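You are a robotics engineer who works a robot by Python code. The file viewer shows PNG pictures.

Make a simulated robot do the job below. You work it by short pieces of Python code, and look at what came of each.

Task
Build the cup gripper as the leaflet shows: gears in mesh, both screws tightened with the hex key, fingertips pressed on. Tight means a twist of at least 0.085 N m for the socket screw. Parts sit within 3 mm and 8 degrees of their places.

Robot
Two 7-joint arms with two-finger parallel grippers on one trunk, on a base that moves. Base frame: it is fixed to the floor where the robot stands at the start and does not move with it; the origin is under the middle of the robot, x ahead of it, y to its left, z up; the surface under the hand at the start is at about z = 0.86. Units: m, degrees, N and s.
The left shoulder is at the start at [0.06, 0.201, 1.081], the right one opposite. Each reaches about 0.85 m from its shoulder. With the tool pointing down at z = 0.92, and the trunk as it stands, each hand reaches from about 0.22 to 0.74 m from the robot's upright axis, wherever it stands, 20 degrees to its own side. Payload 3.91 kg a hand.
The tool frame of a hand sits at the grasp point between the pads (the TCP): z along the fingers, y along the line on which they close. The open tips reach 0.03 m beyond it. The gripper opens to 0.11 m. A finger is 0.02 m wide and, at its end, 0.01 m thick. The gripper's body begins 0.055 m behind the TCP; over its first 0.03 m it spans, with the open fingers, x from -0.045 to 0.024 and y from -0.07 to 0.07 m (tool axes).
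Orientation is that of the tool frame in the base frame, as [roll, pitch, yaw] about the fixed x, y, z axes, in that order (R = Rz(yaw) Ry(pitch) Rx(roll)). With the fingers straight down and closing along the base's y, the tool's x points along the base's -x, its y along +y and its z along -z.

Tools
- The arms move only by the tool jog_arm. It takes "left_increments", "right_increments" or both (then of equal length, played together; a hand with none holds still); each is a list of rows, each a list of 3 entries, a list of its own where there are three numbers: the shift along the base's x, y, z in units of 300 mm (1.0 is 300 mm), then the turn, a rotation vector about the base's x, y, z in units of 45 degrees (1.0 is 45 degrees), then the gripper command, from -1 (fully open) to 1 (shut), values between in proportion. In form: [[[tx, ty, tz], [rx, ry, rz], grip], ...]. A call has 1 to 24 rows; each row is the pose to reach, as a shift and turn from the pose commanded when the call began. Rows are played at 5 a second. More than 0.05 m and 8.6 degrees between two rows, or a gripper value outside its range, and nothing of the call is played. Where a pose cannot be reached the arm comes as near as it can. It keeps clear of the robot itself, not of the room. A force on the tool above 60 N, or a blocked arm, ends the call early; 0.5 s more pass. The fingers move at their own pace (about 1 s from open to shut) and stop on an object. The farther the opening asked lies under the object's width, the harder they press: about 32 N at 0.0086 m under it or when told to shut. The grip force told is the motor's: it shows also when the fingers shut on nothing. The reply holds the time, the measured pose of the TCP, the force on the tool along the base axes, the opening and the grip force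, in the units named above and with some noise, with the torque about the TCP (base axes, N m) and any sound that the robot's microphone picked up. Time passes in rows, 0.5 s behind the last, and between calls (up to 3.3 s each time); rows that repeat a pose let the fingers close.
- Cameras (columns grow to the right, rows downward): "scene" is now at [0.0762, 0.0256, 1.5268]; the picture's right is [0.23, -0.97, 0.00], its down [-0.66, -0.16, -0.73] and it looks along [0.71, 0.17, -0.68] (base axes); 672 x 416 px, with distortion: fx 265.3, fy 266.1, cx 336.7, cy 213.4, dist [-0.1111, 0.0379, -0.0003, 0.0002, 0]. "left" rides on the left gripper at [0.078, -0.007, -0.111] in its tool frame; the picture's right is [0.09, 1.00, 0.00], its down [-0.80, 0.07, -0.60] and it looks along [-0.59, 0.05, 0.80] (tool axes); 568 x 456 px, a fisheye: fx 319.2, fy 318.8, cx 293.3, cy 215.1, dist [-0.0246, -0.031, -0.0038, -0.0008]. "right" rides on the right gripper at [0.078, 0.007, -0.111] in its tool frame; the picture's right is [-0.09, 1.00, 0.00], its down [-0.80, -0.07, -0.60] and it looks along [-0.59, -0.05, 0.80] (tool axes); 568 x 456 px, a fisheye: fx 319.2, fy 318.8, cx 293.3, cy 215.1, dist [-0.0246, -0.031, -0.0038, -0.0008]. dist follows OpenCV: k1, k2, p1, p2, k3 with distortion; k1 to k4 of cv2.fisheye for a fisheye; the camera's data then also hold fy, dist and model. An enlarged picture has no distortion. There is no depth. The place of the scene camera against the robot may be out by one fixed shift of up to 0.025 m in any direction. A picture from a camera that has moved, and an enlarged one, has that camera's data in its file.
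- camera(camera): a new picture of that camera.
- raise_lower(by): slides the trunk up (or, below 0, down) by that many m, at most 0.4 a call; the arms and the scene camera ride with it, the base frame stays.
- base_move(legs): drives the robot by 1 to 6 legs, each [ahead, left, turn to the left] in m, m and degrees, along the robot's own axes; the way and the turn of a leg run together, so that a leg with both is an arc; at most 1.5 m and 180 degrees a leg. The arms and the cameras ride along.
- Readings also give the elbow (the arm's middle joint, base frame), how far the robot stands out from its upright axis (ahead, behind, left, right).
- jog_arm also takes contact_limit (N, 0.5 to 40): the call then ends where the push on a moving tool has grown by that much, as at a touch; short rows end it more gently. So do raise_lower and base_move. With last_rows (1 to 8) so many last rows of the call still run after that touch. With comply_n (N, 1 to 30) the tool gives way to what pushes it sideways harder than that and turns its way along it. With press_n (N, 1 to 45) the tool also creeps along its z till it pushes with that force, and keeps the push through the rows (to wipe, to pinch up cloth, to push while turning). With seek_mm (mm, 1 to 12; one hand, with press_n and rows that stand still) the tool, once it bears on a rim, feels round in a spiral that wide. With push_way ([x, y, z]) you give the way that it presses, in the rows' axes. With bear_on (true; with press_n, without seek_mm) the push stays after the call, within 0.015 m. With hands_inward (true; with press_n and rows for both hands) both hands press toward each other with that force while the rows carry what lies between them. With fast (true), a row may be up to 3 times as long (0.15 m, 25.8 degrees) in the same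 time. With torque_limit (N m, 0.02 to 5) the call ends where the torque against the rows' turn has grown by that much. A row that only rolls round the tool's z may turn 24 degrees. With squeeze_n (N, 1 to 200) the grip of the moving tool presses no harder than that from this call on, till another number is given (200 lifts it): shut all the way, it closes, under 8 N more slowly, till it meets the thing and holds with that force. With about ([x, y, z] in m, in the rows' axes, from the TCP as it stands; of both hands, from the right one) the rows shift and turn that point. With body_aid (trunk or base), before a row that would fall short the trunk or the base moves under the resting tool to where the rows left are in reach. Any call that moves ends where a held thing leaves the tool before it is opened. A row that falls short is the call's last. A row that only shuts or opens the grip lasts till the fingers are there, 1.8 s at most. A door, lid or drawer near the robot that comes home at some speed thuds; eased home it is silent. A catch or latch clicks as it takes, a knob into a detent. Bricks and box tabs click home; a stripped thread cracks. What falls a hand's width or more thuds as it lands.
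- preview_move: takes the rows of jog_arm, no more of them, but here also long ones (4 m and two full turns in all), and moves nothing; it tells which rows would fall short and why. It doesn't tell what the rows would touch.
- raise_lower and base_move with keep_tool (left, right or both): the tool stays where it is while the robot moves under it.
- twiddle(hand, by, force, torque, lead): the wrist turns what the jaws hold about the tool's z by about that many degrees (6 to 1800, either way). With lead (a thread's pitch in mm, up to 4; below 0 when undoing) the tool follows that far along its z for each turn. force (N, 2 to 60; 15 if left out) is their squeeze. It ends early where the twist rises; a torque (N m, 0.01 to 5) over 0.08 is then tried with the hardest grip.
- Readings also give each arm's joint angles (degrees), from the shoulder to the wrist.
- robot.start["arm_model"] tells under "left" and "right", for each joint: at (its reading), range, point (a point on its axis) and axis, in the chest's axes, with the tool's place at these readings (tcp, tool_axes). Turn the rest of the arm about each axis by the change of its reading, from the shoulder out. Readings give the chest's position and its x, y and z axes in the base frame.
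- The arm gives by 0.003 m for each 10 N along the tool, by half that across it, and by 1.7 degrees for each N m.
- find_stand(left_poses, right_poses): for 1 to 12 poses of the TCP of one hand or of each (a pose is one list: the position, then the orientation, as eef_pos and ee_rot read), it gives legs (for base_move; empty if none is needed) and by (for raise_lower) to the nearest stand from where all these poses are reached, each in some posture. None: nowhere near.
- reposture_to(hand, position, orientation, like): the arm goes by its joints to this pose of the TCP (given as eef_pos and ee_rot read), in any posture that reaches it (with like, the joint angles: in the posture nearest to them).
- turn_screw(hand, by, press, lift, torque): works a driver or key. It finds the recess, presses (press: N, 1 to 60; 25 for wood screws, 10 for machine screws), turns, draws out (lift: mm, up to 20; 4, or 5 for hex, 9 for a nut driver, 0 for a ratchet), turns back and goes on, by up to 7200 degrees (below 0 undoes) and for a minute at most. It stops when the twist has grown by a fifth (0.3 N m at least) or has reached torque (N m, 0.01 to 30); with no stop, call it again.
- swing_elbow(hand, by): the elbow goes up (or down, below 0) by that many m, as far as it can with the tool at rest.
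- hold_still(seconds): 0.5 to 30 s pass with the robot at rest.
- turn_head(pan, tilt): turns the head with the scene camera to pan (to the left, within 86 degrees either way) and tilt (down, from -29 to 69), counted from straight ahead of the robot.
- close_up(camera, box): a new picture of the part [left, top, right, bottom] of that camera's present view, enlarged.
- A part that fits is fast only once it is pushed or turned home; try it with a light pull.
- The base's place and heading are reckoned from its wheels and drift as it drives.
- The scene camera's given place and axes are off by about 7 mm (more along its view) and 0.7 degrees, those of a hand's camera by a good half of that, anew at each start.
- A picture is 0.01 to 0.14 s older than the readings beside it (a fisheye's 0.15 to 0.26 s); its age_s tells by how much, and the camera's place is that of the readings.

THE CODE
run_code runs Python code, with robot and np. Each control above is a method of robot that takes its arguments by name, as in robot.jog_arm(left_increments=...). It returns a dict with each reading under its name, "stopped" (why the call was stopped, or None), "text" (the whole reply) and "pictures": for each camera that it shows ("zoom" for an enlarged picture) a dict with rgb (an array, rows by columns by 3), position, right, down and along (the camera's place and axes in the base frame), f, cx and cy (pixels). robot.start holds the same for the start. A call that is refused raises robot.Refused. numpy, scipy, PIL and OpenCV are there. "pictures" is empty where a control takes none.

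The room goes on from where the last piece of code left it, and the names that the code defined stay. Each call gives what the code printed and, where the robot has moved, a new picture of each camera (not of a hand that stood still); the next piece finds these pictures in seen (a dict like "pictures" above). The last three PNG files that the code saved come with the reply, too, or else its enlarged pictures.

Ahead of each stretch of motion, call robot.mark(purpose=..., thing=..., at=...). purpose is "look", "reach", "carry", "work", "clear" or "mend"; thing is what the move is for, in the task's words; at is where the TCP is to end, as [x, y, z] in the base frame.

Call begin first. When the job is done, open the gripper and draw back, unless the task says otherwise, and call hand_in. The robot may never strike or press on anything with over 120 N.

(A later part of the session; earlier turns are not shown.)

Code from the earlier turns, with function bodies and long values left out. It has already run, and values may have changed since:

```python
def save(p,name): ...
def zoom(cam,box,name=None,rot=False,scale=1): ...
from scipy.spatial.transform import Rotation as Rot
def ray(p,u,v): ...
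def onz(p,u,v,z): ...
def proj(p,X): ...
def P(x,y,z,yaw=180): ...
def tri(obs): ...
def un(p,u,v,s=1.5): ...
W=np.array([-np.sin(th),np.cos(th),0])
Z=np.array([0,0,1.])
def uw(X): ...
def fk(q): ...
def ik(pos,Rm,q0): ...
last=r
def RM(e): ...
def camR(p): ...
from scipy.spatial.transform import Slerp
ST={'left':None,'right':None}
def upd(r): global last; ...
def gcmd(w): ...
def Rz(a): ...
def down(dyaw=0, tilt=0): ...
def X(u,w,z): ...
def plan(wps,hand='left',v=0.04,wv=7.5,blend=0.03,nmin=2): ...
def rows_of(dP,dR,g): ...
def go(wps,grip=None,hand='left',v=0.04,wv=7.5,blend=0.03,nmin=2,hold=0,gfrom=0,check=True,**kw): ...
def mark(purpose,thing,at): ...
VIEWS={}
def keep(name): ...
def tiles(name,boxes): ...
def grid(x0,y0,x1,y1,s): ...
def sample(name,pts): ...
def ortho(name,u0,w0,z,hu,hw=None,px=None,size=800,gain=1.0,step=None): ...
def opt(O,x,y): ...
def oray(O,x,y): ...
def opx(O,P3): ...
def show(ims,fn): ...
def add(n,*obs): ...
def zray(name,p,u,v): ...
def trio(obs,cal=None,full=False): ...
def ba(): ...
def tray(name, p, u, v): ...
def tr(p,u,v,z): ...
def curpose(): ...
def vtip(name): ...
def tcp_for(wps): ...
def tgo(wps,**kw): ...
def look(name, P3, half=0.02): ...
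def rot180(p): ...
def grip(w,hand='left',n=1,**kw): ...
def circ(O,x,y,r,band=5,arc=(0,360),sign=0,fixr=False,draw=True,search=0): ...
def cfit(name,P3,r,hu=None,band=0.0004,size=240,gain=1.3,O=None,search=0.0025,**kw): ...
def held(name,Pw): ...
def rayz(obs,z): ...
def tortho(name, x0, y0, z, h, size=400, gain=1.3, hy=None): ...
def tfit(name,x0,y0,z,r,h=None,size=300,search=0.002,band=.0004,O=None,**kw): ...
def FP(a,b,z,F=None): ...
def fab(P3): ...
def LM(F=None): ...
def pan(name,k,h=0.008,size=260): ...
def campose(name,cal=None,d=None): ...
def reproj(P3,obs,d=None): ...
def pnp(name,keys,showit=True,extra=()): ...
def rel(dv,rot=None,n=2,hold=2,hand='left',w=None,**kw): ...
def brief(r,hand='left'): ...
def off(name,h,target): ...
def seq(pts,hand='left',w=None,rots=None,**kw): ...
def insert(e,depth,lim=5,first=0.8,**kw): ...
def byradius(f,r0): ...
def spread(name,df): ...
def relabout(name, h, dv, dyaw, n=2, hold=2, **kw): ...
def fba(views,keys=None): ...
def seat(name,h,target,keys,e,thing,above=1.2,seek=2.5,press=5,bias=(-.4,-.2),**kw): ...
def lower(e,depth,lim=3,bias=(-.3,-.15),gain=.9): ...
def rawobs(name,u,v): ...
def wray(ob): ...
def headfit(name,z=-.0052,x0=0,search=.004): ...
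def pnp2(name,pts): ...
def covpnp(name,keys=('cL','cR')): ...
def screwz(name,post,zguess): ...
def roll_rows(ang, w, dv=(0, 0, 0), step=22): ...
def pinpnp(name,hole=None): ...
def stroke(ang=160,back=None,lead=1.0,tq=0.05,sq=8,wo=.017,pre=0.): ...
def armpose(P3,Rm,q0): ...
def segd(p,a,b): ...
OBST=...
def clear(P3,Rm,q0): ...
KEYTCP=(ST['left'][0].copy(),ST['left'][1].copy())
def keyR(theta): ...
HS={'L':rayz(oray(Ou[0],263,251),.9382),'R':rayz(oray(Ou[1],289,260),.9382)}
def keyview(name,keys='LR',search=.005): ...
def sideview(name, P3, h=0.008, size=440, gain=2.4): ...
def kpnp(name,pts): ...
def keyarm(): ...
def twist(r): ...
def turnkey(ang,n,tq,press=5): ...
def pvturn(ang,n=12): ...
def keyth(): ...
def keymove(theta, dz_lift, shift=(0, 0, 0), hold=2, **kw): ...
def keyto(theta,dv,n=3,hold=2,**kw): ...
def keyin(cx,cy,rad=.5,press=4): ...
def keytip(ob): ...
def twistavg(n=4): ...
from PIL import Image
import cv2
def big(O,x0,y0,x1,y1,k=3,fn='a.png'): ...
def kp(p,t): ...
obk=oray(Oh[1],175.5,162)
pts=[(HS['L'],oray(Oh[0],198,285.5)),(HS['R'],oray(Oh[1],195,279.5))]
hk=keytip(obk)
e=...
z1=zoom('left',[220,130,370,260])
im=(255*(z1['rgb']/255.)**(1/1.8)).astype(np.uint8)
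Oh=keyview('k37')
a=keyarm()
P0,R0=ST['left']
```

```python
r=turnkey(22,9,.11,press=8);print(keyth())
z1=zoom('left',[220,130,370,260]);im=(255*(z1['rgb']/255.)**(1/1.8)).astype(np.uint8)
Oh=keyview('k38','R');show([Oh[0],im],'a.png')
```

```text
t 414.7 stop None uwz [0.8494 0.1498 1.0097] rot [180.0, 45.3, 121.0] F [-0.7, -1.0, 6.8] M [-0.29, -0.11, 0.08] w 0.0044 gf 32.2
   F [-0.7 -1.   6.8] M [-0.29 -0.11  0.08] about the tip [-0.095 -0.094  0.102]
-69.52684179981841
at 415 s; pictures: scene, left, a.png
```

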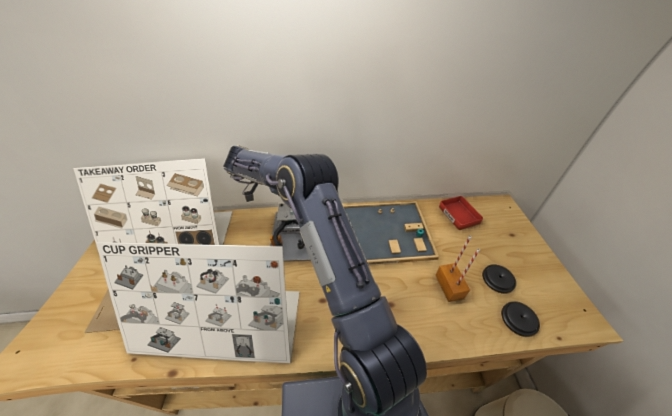

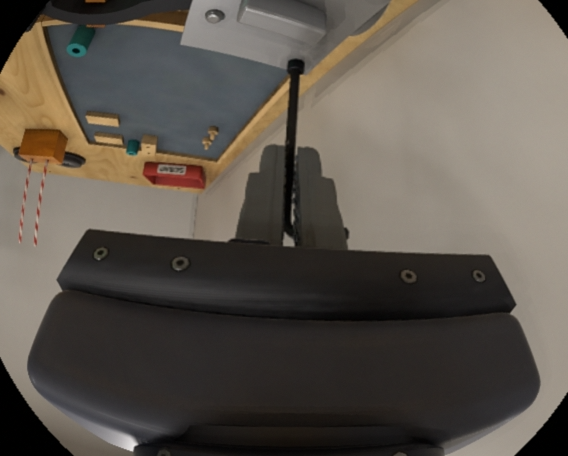

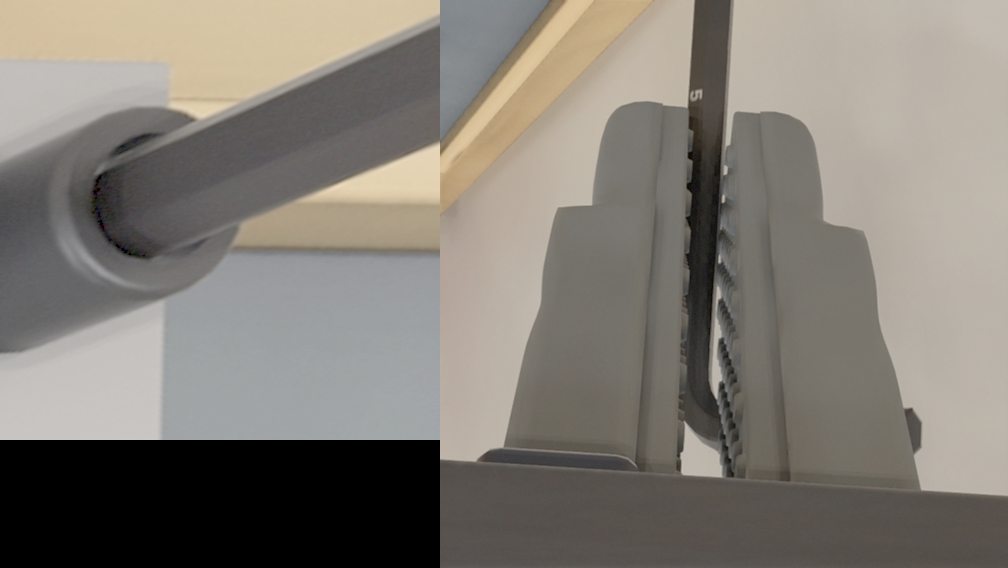

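```python
armt=hk+np.array([.0008,0,.029])
tipref=VIEWS['k36']['P']+VIEWS['k36']['R']@armt
P0,R0=ST['left'];tipnow=P0+R0@armt;print((uw(tipnow)-uw(tipref))*1000)
th=keyth();Rref=VIEWS['k36']['R'];thref=12.0
def kq(p,t,Rb=None):
    R_=Rz(t-th)@R0 if Rb is None else Rb;return (p-R_@armt,R_)
Rend=Rz(-0.5-thref)@Rref
wps=[kq(tipnow+Z*.002,th+7),kq(tipnow+Z*.0105,th+8)]
for s in (.25,.5,.75): wps.append(kq(tipnow*(1-s)+tipref*s+Z*.0105,th+8+s*(-0.5-th-8)))
wps.append(kq(tipref+Z*.008,0,Rend))
mark('work','hex key, right screw',wps[-1][0])
r=go(wps,v=.006,wv=7,blend=0,hold=2);print(keyth())
Oh=keyview('k39');big(Oh[0],60,140,340,400);big(Oh[1],60,80,340,360,fn='b.png')
```

```text
[ 0.3062 -2.1178  0.6375]
t 418.1 stop None uwz [0.837  0.1347 1.0143] rot [-179.7, 44.4, -169.9] F [0.7, 0.2, -0.5] M [0.02, 0.03, 0.01] w 0.0045 gf 32.0
-0.9217352098516995
at 418 s; pictures: scene, left, a.png, b.png
```

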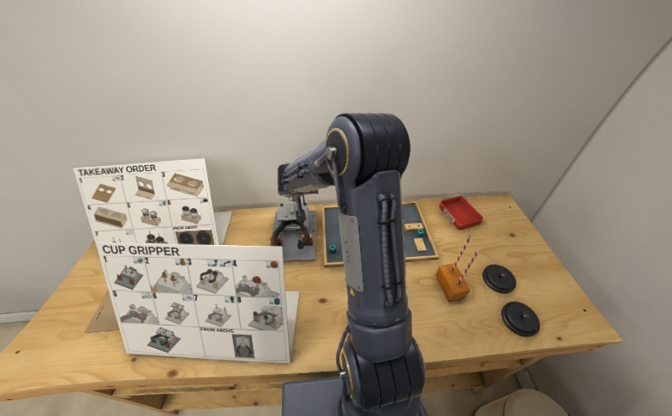

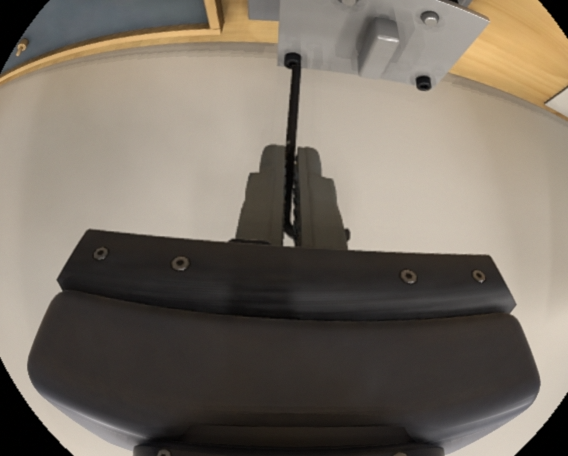

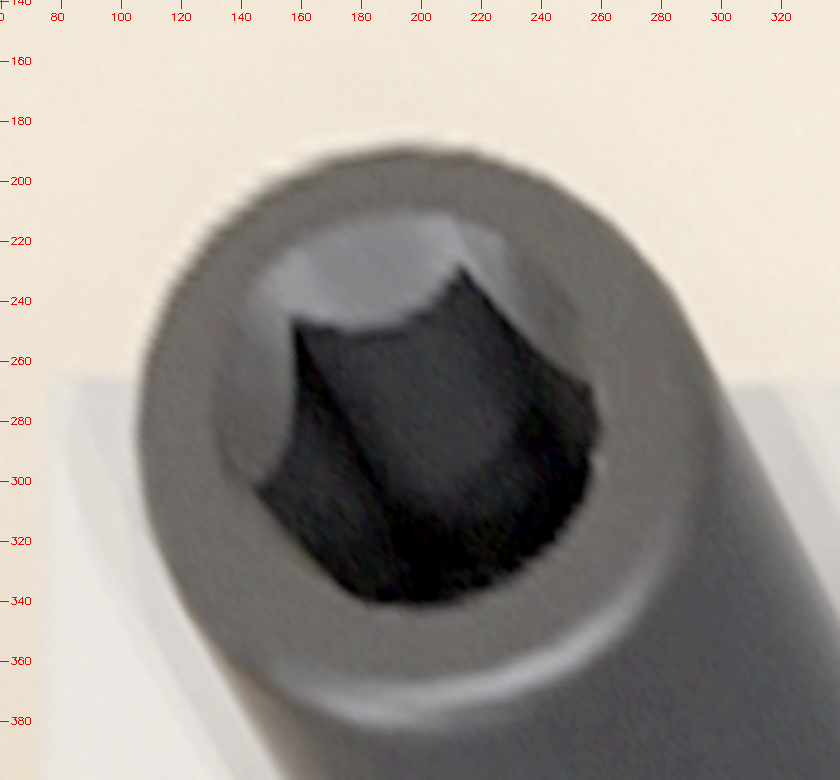

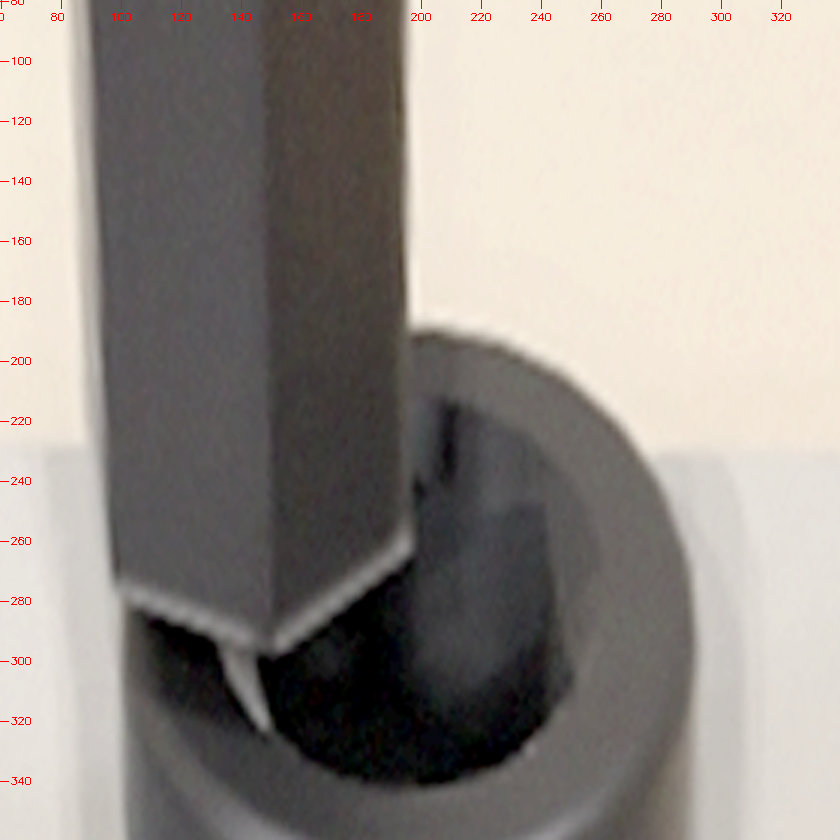

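```python
obk=oray(Oh[1],144,243);pts=[(HS['L'],oray(Oh[0],195,275)),(HS['R'],oray(Oh[1],196,276.5))]
kpnp('k39',pts);hk=keytip(obk);print(hk);e=off('k39',hk,HS['R'])
if np.hypot(e[0],e[1])<3.5:
    seq([[-e[0]*.9,-e[1]*.9,max(0,1.2-e[2])]]*2);r=keyin(0,0,rad=.7)
    Oh=keyview('k40');show(Oh,'a.png');e=off('k40',hk,HS['R'])
```

```text
k39 d [ 2.56  0.25  0.31 -0.21 -0.02 -0.22] [0.01, 0.01]
[0.0412 0.0001 0.0409]
offset [0.66 2.58 0.75] rpy [-179.46   44.22 -170.17]
t 418.6 stop None uwz [0.8372 0.1323 1.0164] rot [-179.6, 44.4, -170.1] F [0.1, 0.3, -0.3] M [-0.02, -0.01, -0.01] w 0.0045 gf 31.9
t 420.6 stop None uwz [0.8367 0.1322 1.0096] rot [-179.7, 44.5, -170.0] F [-1.0, -0.7, 4.5] M [0.02, -0.13, -0.01] w 0.0045 gf 31.5
offset [-0.44  1.47 -4.58] rpy [-179.71   44.55 -170.09]
at 421 s; pictures: scene, left, a.png
```

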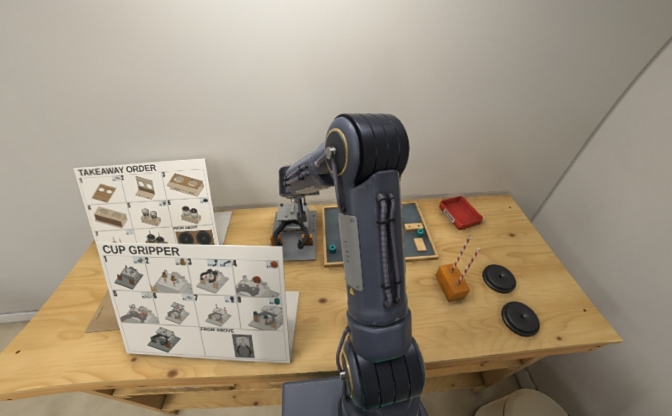

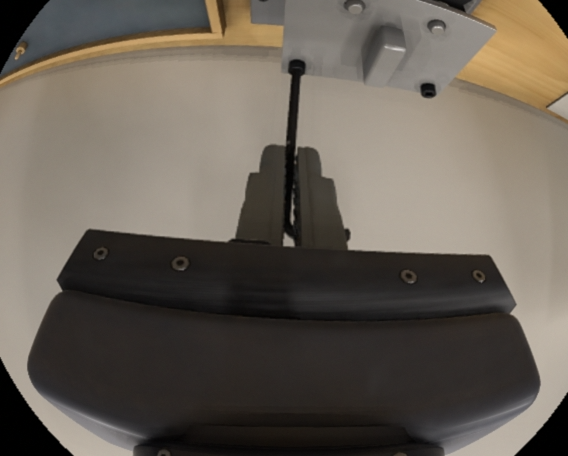

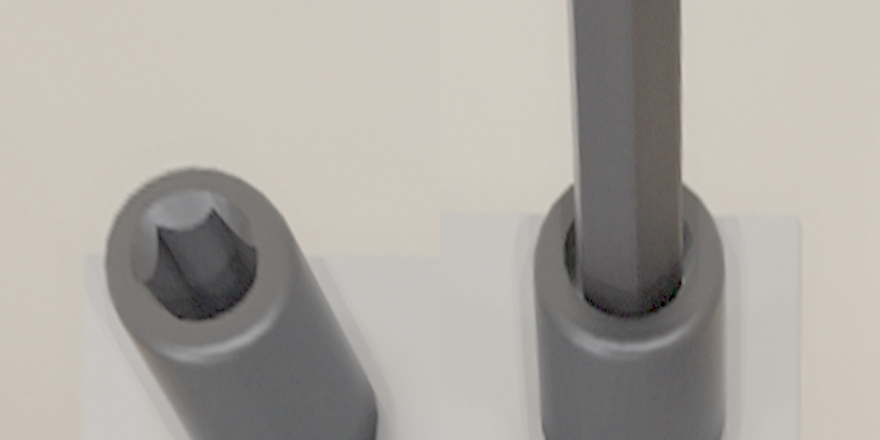

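```python
r=turnkey(30,12,.15,press=8);print(keyth())
z1=zoom('left',[220,130,370,260]);im=(255*(z1['rgb']/255.)**(1/1.8)).astype(np.uint8)
Oh=keyview('k41','R');show([Oh[0],im],'a.png')
```

```text
t 422.3 stop stopped in row 5 (left hand): the torque grew by the amount asked; the commanded pose is now the measured one uwz [0.8369 0.1361 1.0095] rot [-179.6, 45.0, -179.8] F [-0.7, -0.6, 0.1] M [0.03, -0.01, 0.08] w 0.0042 gf 32.4
  >> stopped in row 5 (left hand): the torque grew by the amount asked; the commanded pose is now the measured one
   F [-0.7 -0.6  0.1] M [ 0.03 -0.01  0.08] about the tip [ 0.078 -0.063  0.092]
-10.676819669176913
at 422 s; pictures: scene, left, a.png
```

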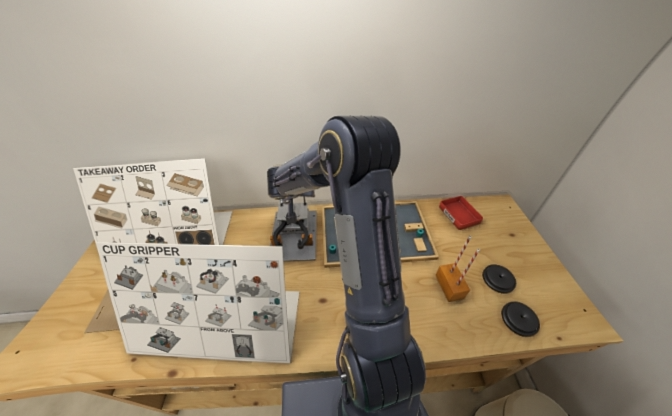

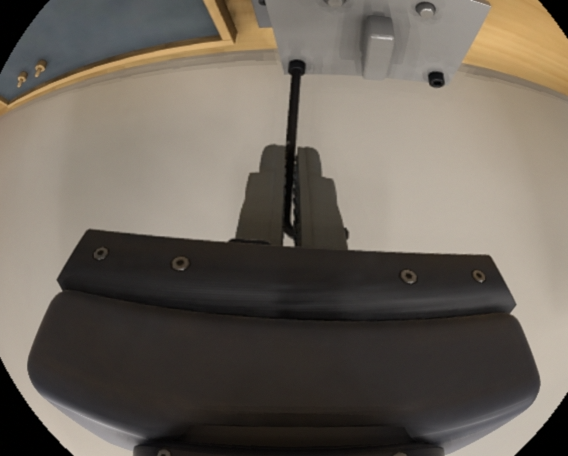

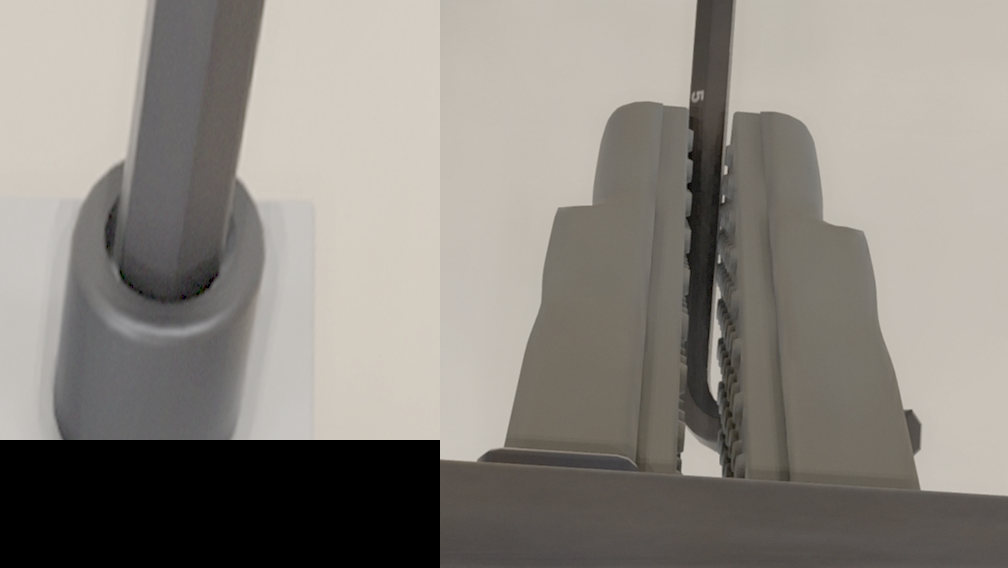

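```python
r=turnkey(12,6,.14,press=8);print(keyth())
Oh=keyview('k42','R');show([Oh[0]],'a.png')
```

```text
t 425.1 stop None uwz [0.8364 0.1416 1.0096] rot [-179.3, 45.7, 168.4] F [-1.1, -1.6, 7.5] M [-0.1, -0.23, 0.22] w 0.0042 gf 31.6
   F [-1.1 -1.6  7.5] M [-0.1  -0.23  0.22] about the tip [ 0.063 -0.166  0.258]
-22.654504497004115
at 425 s; pictures: scene, left, a.png
```

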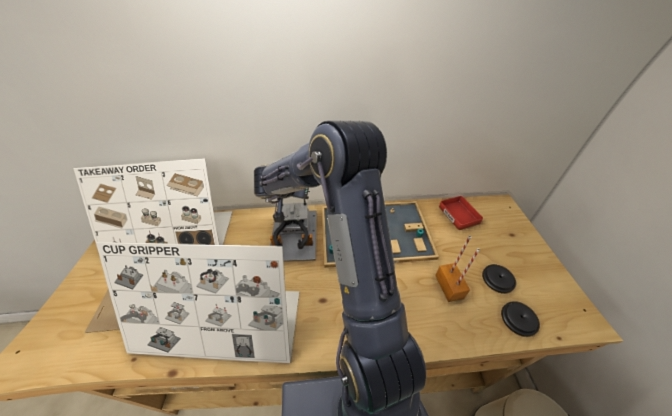

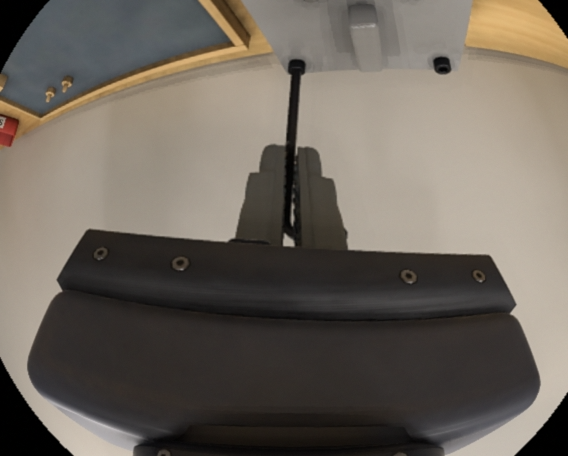

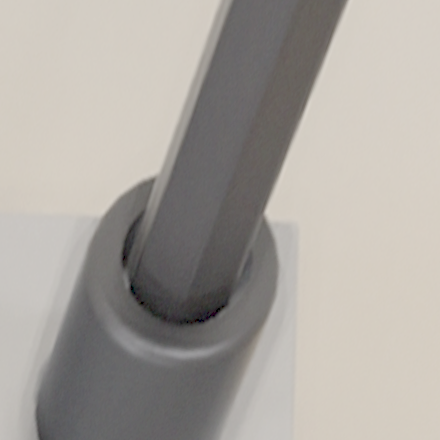

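```python
print([(k,v.get('t')) for k,v in VIEWS.items() if v.get('t') and 290<v['t']<335])
ks=[k for k,v in VIEWS.items() if v.get('t') and 290<v['t']<335]
ims=[cv2.resize(VIEWS[k]['cam']['rgb'],(426,342)) for k in ks]
for im,k in zip(ims,ks): cv2.putText(im,k,(5,20),0,.6,(255,0,0),2)
while len(ims)%4: ims.append(np.zeros_like(ims[0]))
Image.fromarray(np.concatenate([np.concatenate(ims[i:i+4],1) for i in range(0,len(ims),4)],0)).save('a.png')
```

```text
[('t8', 293.8), ('u0', 294.4), ('k1', 298.3), ('k2', 301.1), ('k3', 302.3), ('k4', 303.9), ('k5', 308.4), ('k6', 310.1), ('k7', 311.7), ('k8', 312.2), ('k9', 329.0)]
at 425 s; pictures: a.png
```

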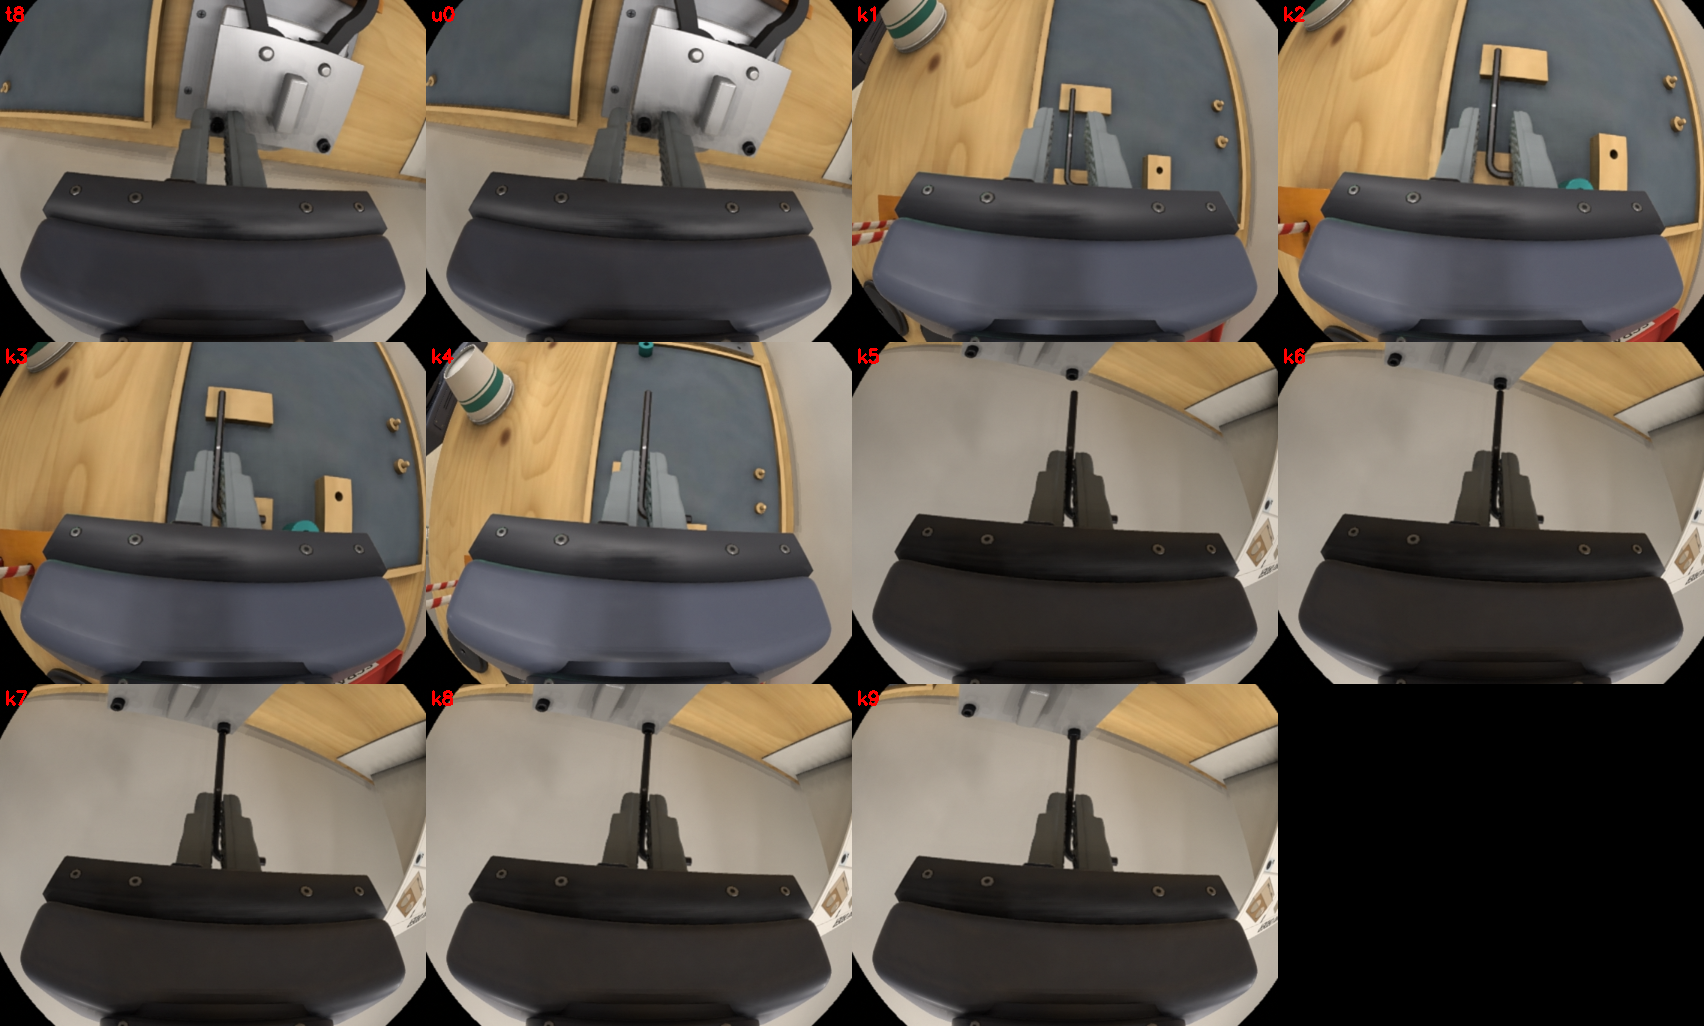

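```python
T,Rt=curpose();p0=T+Rt@hk;th=keyth()
def kp2(p,dth): R_=Rz(dth)@Rt;return (p-R_@hk,R_)
w1=[kp2(p0+Z*.002,11),kp2(p0+Z*.012,12),kp2(p0+Z*.03,12)]
W1=tcp_for(w1);go(W1,v=.009,wv=6,blend=0,check='only')
W2=tcp_for([(X(.77,0,1.05),down(-35,0))])+[(KEYTCP[0]+Z*.05,KEYTCP[1])]
go(W1[-1:]+W2,v=.04,wv=7.5,check='only')
q=np.array(last['left_joint angles'])
sl=Slerp([0,1,2],Rot.from_matrix([W1[-1][1],W2[0][1],W2[1][1]]));Ps=np.array([W1[-1][0],W2[0][0],W2[1][0]])
for s in np.linspace(0,2,9):
    P_=np.array([np.interp(s,[0,1,2],Ps[:,k]) for k in range(3)]);R_=sl(s).as_matrix();q=clear(P_,R_,q);print('    keytip',uw(P_+R_@armt).round(3))
```

```text
7 every row is in reach
20 every row is in reach
[101.  14. -18.  95.  77.  38. -92.] 0.0 elbow [0.488 0.01  1.36 ] wrist [0.692 0.166 1.183] {'straw1': np.float64(0.352), 'straw2': np.float64(0.333), 'straw1m': np.float64(0.374), 'leaf': np.float64(0.162), 'cup': np.float64(0.177)}
    keytip [0.856 0.133 0.96 ]
[ 92.  10. -22.  92.  51.  41. -71.] 0.0 elbow [ 0.471 -0.003  1.371] wrist [0.707 0.132 1.218] {'straw1': np.float64(0.353), 'straw2': np.float64(0.333), 'straw1m': np.float64(0.375), 'leaf': np.float64(0.193), 'cup': np.float64(0.177)}
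    keytip [0.824 0.104 0.967]
[ 85.   8. -23.  88.  29.  49. -55.] 0.0 elbow [ 0.462 -0.01   1.377] wrist [0.726 0.093 1.246] {'straw1': np.float64(0.354), 'straw2': np.float64(0.334), 'straw1m': np.float64(0.375), 'leaf': np.float64(0.225), 'cup': np.float64(0.177)}
    keytip [0.792 0.076 0.977]
[ 78.   8. -22.  83.  14.  60. -45.] 0.0 elbow [ 0.462 -0.016  1.376] wrist [0.747 0.049 1.267] {'straw1': np.float64(0.352), 'straw2': np.float64(0.332), 'straw1m': np.float64(0.374), 'leaf': np.float64(0.236), 'cup': np.float64(0.177)}
    keytip [0.762 0.049 0.99 ]
[ 72.  10. -21.  77.   5.  73. -40.] 0.0 elbow [ 0.471 -0.024  1.371] wrist [ 0.768 -0.     1.281] {'straw1': np.float64(0.341), 'straw2': np.float64(0.328), 'straw1m': np.float64(0.349), 'leaf': np.float64(0.235), 'cup': np.float64(0.177)}
    keytip [0.734 0.024 1.006]
[ 62.  13. -17.  81. -11.  74. -34.] 0.0 elbow [ 0.478 -0.041  1.366] wrist [ 0.761 -0.094  1.245] {'straw1': np.float64(0.281), 'straw2': np.float64(0.311), 'straw1m': np.float64(0.287), 'leaf': np.float64(0.238), 'cup': np.float64(0.177)}
    keytip [ 0.713 -0.012  0.983]
[ 51.  19. -15.  82. -22.  77. -30.] 0.0 elbow [ 0.494 -0.073  1.349] wrist [ 0.743 -0.189  1.201] {'straw1': np.float64(0.214), 'straw2': np.float64(0.249), 'straw1m': np.float64(0.226), 'leaf': np.float64(0.242), 'cup': np.float64(0.177)}
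    keytip [ 0.698 -0.05   0.964]
[ 43.  28. -13.  80. -30.  83. -29.] 0.0 elbow [ 0.509 -0.121  1.322] wrist [ 0.716 -0.281  1.151] {'straw1': np.float64(0.153), 'straw2': np.float64(0.192), 'straw1m': np.float64(0.163), 'leaf': np.float64(0.25), 'cup': np.float64(0.176)}
    keytip [ 0.687 -0.094  0.947]
[ 35.  39. -12.  74. -37.  90. -32.] 0.0 elbow [ 0.513 -0.179  1.282] wrist [ 0.678 -0.366  1.095] {'straw1': np.float64(0.114), 'straw2': np.float64(0.138), 'straw1m': np.float64(0.116), 'leaf': np.float64(0.261), 'cup': np.float64(0.172)}
    keytip [ 0.68  -0.142  0.929]
at 425 s; pictures: scene
```

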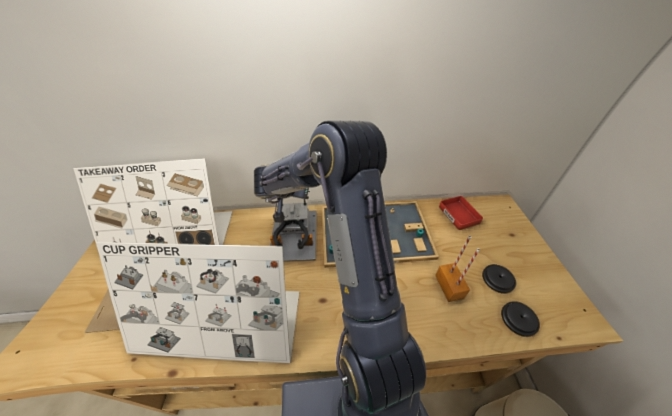

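```python
mark('carry','hex key',KEYTCP[0])
r=go(W1,v=.009,wv=6,blend=0)
if not r['stopped'] and abs(r['left_wrist_force'][2])<3:
    look('k43',[HS['L'],HS['R']],.010);show([ortho('k43',*uw(HS[k]),.011,size=440,gain=2.6) for k in 'LR'],'a.png')
    W2=tcp_for([(X(.77,0,1.05),down(-35,0))])+[(KEYTCP[0]+Z*.04,KEYTCP[1])]
    r=go(W2,v=.04,wv=7.5);print(last['left_joint angles'],last['left_elbow'])
```

```text
t 426.7 stop None uwz [0.8388 0.1353 1.0355] rot [-179.4, 45.0, -179.8] F [-0.1, -0.4, -0.5] M [0.0, -0.03, -0.03] w 0.004 gf 31.6
t 431.0 stop None uwz [ 0.6784 -0.2226  0.9391] rot [179.7, -44.6, 100.3] F [-0.4, 0.1, 0.4] M [-0.05, 0.02, 0.0] w 0.004 gf 31.7
[36.5, 39.8, -10.5, 75.1, -37.2, 88.4, -31.1] [0.5407, -0.0795, 1.2786]
at 431 s; pictures: scene, left, a.png
```

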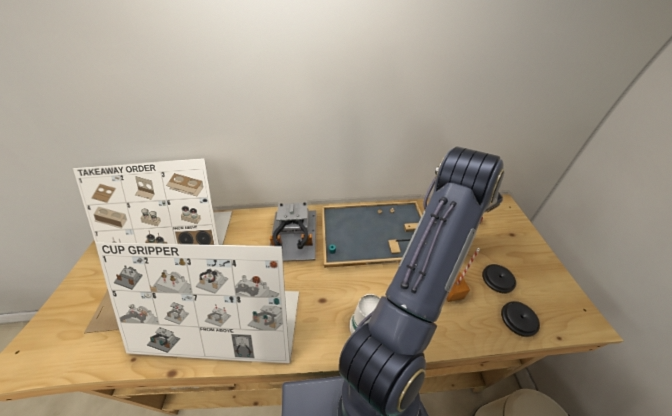

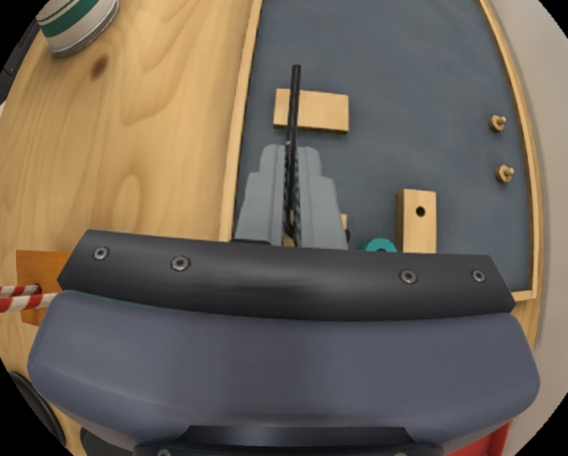

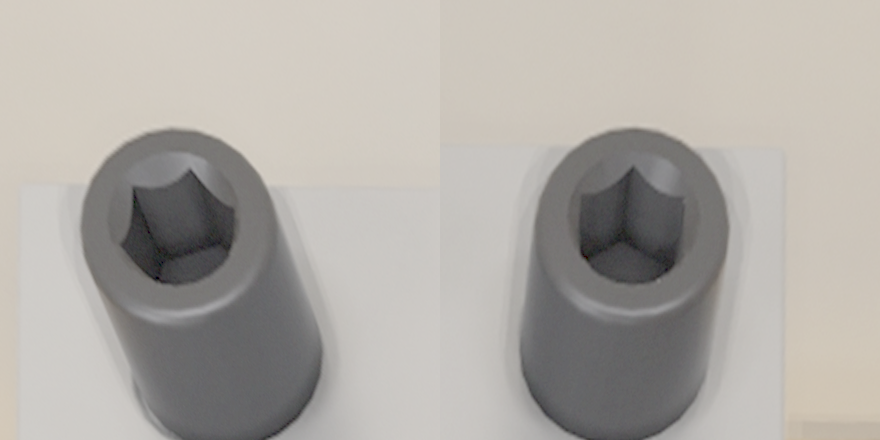

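```python
e=(uw(ST['left'][0])-uw(KEYTCP[0]))*1000;print(e)
r=seq([[-e[0]*.5,-e[1]*.5,-8],[-e[0],-e[1],-20],[-e[0],-e[1],-30],[-e[0],-e[1],-34]])
r=seq([[0,0,-2],[0,0,-4],[0,0,-(e[2]-34)+.3],[0,0,-(e[2]-34)-1.2]],contact_limit=2.5)
print((uw(ST['left'][0])-uw(KEYTCP[0]))*1000)
z1=zoom('left',[200,40,420,260],'a.png')
```

```text
[-0.6955 -0.988  39.8   ]
t 432.3 stop None uwz [ 0.6775 -0.2205  0.9064] rot [179.9, -44.5, 100.2] F [-0.4, -0.1, -0.5] M [0.0, 0.03, -0.03] w 0.004 gf 32.1
t 433.6 stop stopped in row 4 (left hand): the force on the tool changed by as much as was asked; the commanded pose now lies on the row's line, as far along as the tool got uwz [ 0.6778 -0.2199  0.901 ] rot [179.9, -44.6, 100.2] F [0.2, -0.1, -0.6] M [-0.01, 0.02, -0.06] w 0.0042 gf 32.3
  >> stopped in row 4 (left hand): the force on the tool changed by as much as was asked; the commanded pose now lies on the row's line, as far along as the tool got
[-1.2937  1.771   1.7   ]
at 434 s; pictures: scene, left, a.png
```

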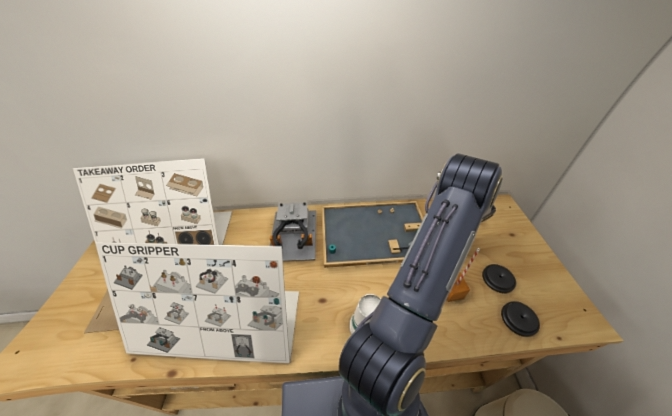

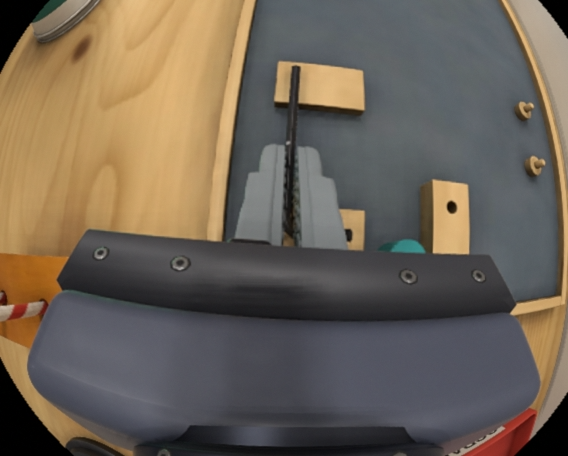

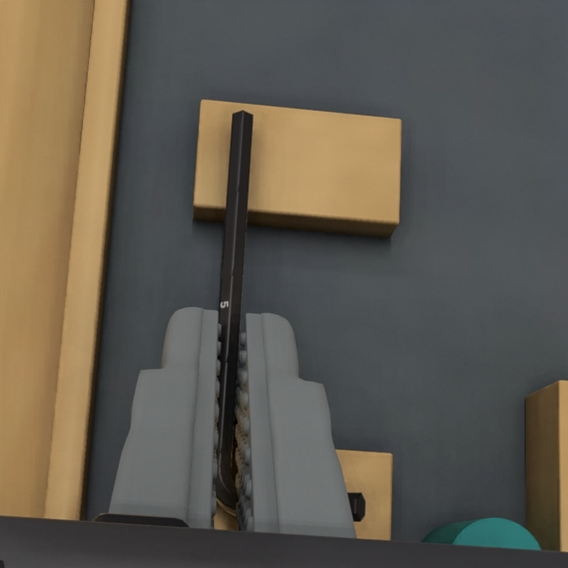

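```python
mark('clear','hex key',ST['left'][0]+Z*.05)
r=grip(.016)
z1=zoom('left',[200,40,420,260],'a.png')
a=zoom('scene',[245,268,290,335]);b=zoom('scene',[140,322,190,358]);c=zoom('scene',[225,328,262,362])
show([cv2.resize(i['rgb'],None,fx=1.2,fy=1.2,interpolation=cv2.INTER_CUBIC) for i in (a,b,c)],'b.png')
```

```text
t 434.4 stop None uwz [ 0.6777 -0.22    0.9006] rot [-179.9, -44.7, 100.1] F [0.1, 0.1, 0.2] M [-0.02, 0.0, -0.02] w 0.0165 gf 0.1
at 434 s; pictures: scene, left, a.png
```

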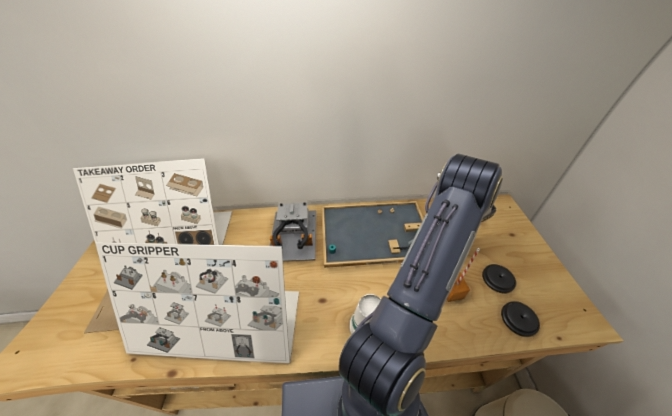

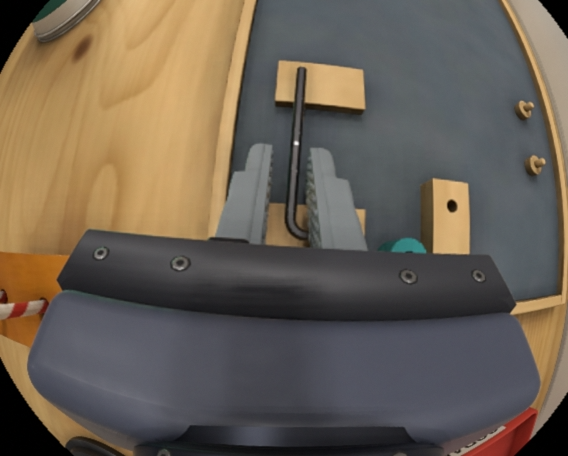

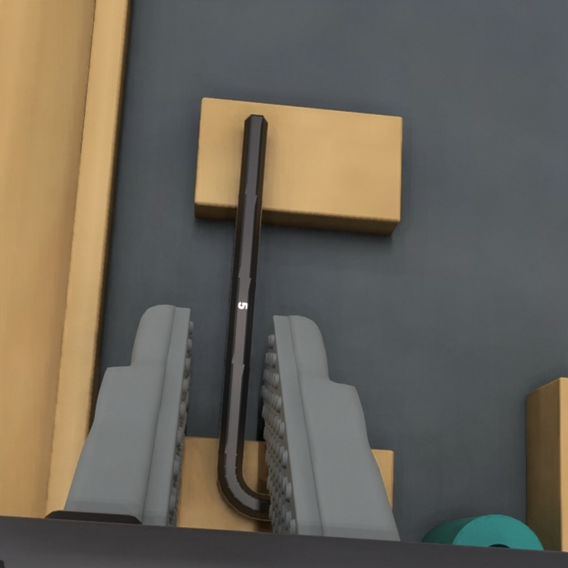

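View /tmp/b.png

```text
The path /tmp/b.png does not exist. Please provide a valid path.
```

```python
a=zoom('scene',[244,285,290,331]);b=zoom('scene',[142,320,186,358]);c=zoom('scene',[225,328,262,362])
show([i['rgb'] for i in (a,b,c)],'c.png')
```

```text
at 434 s; pictures: none, as the robot has not moved
```

```python
import os
print(a['rgb'].shape,b['rgb'].shape,c['rgb'].shape,os.getcwd(),[(f,os.path.getsize(f)) for f in os.listdir('.') if f.endswith('.png')][:20])
Image.fromarray(a['rgb']).save('a.png');Image.fromarray(b['rgb']).save('b.png');Image.fromarray(c['rgb']).save('c.png')
```

```text
(416, 672, 3) (416, 672, 3) (416, 672, 3) /workdir/runs/start0 [('a.png', 309627), ('c.png', 881314), ('b.png', 1179175)]
at 434 s; pictures: a.png, b.png, c.png
```

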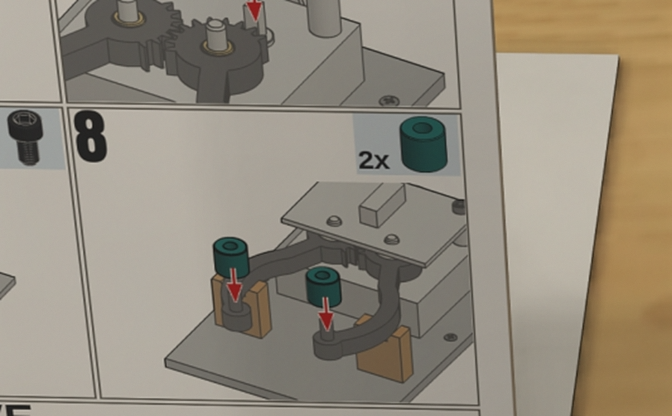

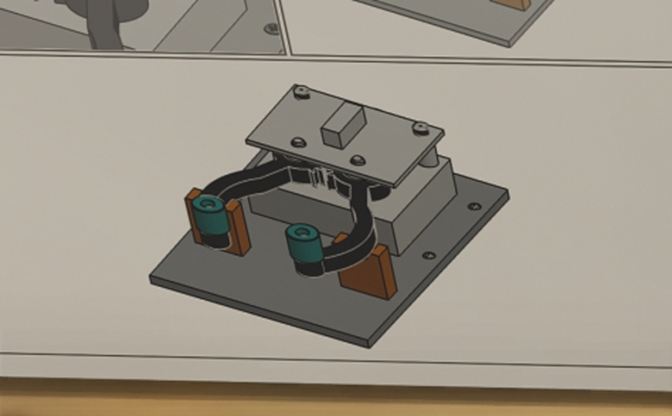

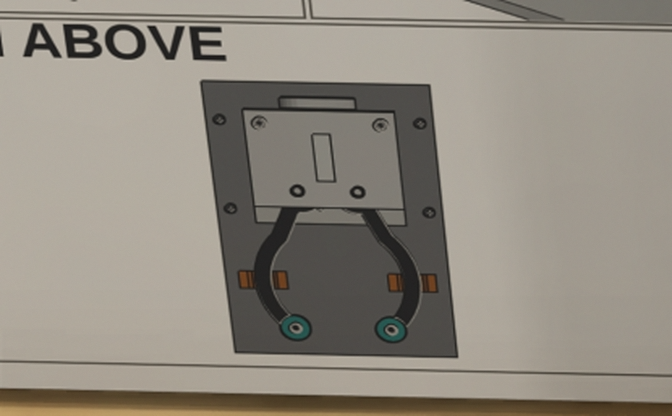

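```python
T,Rt=curpose()
w=[(T+Z*.035,Rt),(X(.715,-.215,.955),down(-50,22)),(X(.741,-.238,.935),down(0,0))]
W_=tcp_for(w);go(W_,v=.03,wv=7.5,hold=2,check='only')
q=np.array(last['left_joint angles'])
sl=Slerp([0,1,2],Rot.from_matrix([x[1] for x in W_]));Ps=np.array([x[0] for x in W_])
for s in np.linspace(0,2,7):
    P_=np.array([np.interp(s,[0,1,2],Ps[:,k]) for k in range(3)]);R_=sl(s).as_matrix();q=clear(P_,R_,q);print('    cam',uw(P_+R_@np.array([.078,0,-.111])).round(3))
```

```text
19 every row is in reach
[ 37.  40. -11.  75. -37.  88. -31.] 0.0 elbow [ 0.518 -0.18   1.276] wrist [ 0.677 -0.364  1.081] {'straw1': np.float64(0.106), 'straw2': np.float64(0.131), 'straw1m': np.float64(0.115), 'leaf': np.float64(0.26), 'cup': np.float64(0.172)}
    cam [ 0.678 -0.243  1.069]
[ 41.  38. -11.  70. -29.  89. -27.] 0.0 elbow [ 0.525 -0.162  1.282] wrist [ 0.715 -0.343  1.114] {'straw1': np.float64(0.138), 'straw2': np.float64(0.164), 'straw1m': np.float64(0.137), 'leaf': np.float64(0.255), 'cup': np.float64(0.171)}
    cam [ 0.689 -0.227  1.086]
[ 45.  36. -10.  66. -20.  89. -21.] 0.0 elbow [ 0.53  -0.144  1.289] wrist [ 0.747 -0.315  1.144] {'straw1': np.float64(0.163), 'straw2': np.float64(0.196), 'straw1m': np.float64(0.154), 'leaf': np.float64(0.25), 'cup': np.float64(0.172)}
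    cam [ 0.697 -0.212  1.101]
[ 49.  33. -10.  64. -12.  87. -15.] 0.0 elbow [ 0.532 -0.125  1.297] wrist [ 0.771 -0.282  1.171] {'straw1': np.float64(0.178), 'straw2': np.float64(0.217), 'straw1m': np.float64(0.167), 'leaf': np.float64(0.245), 'cup': np.float64(0.172)}
    cam [ 0.702 -0.2    1.113]
[ 49.  31. -12.  68.  -7.  79.  -1.] 0.0 elbow [ 0.526 -0.118  1.307] wrist [ 0.767 -0.263  1.173] {'straw1': np.float64(0.183), 'straw2': np.float64(0.222), 'straw1m': np.float64(0.173), 'leaf': np.float64(0.244), 'cup': np.float64(0.174)}
    cam [ 0.686 -0.207  1.102]
[ 48.  28. -15.  73.  -4.  69.  13.] 0.0 elbow [ 0.517 -0.112  1.318] wrist [ 0.757 -0.248  1.172] {'straw1': np.float64(0.184), 'straw2': np.float64(0.224), 'straw1m': np.float64(0.178), 'leaf': np.float64(0.245), 'cup': np.float64(0.175)}
    cam [ 0.672 -0.22   1.089]
[ 45.  26. -18.  79.  -2.  59.  29.] 0.0 elbow [ 0.507 -0.109  1.329] wrist [ 0.741 -0.238  1.168] {'straw1': np.float64(0.181), 'straw2': np.float64(0.221), 'straw1m': np.float64(0.182), 'leaf': np.float64(0.247), 'cup': np.float64(0.176)}
    cam [ 0.663 -0.239  1.074]
at 434 s; pictures: scene
```

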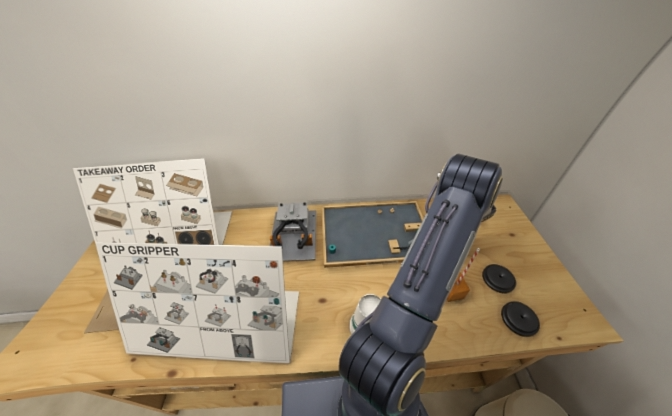

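```python
w=[(T+Z*.035,Rt),(X(.715,-.215,.95),down(-50,22)),(X(.741,-.238,.918),down(0,0))]
W_=tcp_for(w);mark('reach','fingertip',W_[-1][0]-Z*.036)
r=tgo(w,grip=.030,gfrom=.3,v=.03,wv=7.5,hold=2)
look('f1',X(.742,-.238,.894),.035)
O=ortho('f1',.742,-.238,.894,.035,size=700,gain=1.3);show([O],'a.png')
```

```text
t 438.5 stop None uwz [ 0.7411 -0.2381  0.946 ] rot [179.9, 0.3, -169.1] F [-0.4, -0.4, -0.5] M [0.01, 0.02, -0.01] w 0.0305 gf 0.1
   tip [ 0.7425 -0.2353  0.9187] err mm [1.5366 2.724  0.7142] rpy [ 179.8     0.04 -169.15]
at 439 s; pictures: scene, left, a.png
```

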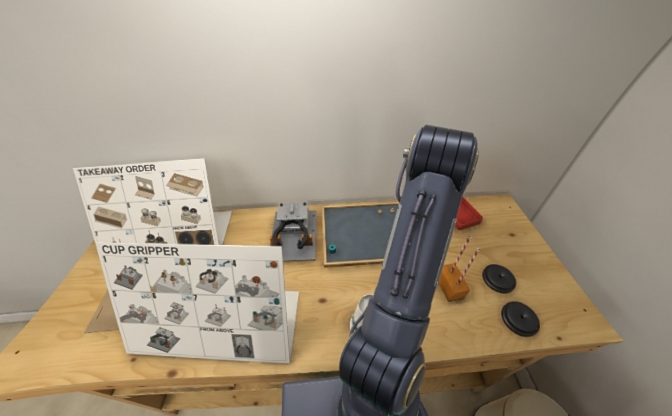

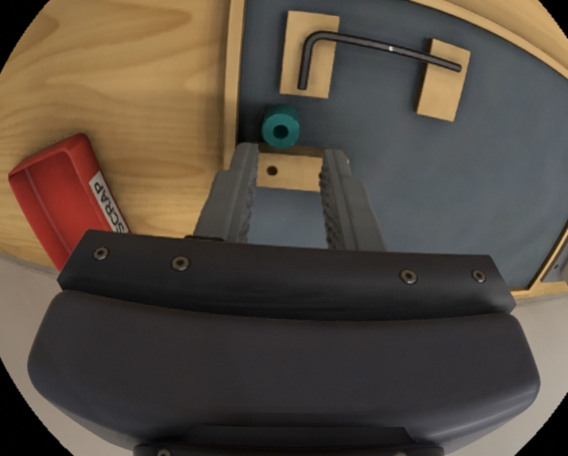

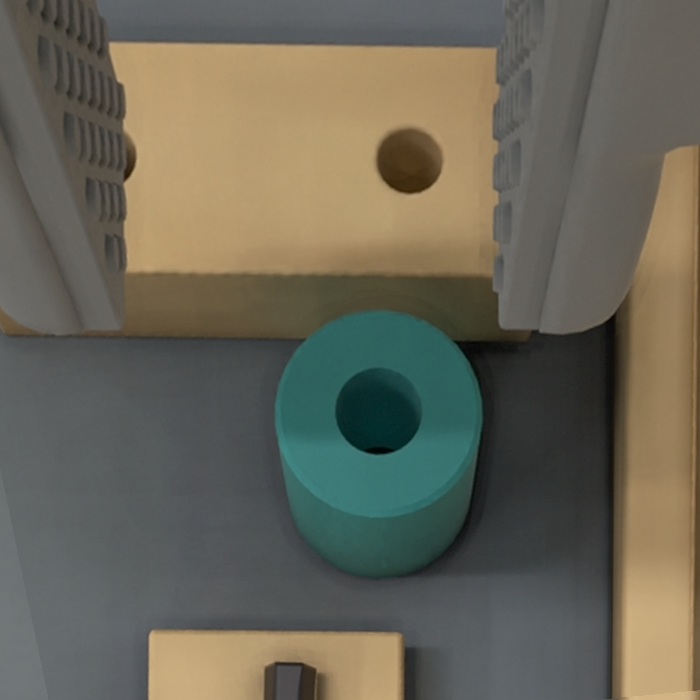

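```python
f=cfit('f1',X(.7359,-.2408,.893),.00425,size=300);print(uw(f['P']),f['r'])
f2=cfit('f1',X(.7359,-.2408,.893),.0101,size=300);print(uw(f2['P']),f2['r'])
TIP2=f['P'].copy()
e=off('f1',np.zeros(3),TIP2+W*.0004)
h=e[2];a,b=-e[0],-e[1]
r=seq([[a*.5,b*.5,-h*.2],[a,b,-h*.55],[a,b,-h+5],[a,b,-h+4],[a,b,-h+4]],w=.026)
look('f2',TIP2,.02);O=ortho('f2',*uw(TIP2),.03,size=600,gain=1.3);show([O],'a.png')
f=cfit('f2',TIP2,.00425,size=300);print(uw(f['P']),f['r']);e=off('f2',np.zeros(3),f['P']+W*.0004)
```

```text
[ 0.7363 -0.2409  0.893 ] 0.00435517294222842
[ 0.736  -0.2409  0.893 ] 0.010444142319622981
offset [ 6.26  5.19 25.71] rpy [ 179.8     0.04 -169.15]
t 439.6 stop None uwz [ 0.7368 -0.2442  0.9251] rot [179.8, 0.2, -169.1] F [-0.5, 1.4, 0.1] M [0.02, 0.0, 0.01] w 0.0262 gf 0.2
[ 0.7374 -0.2419  0.893 ] 0.00437822905393562
offset [-0.82  0.09  5.44] rpy [ 179.82   -0.08 -169.28]
at 440 s; pictures: scene, left, a.png
```

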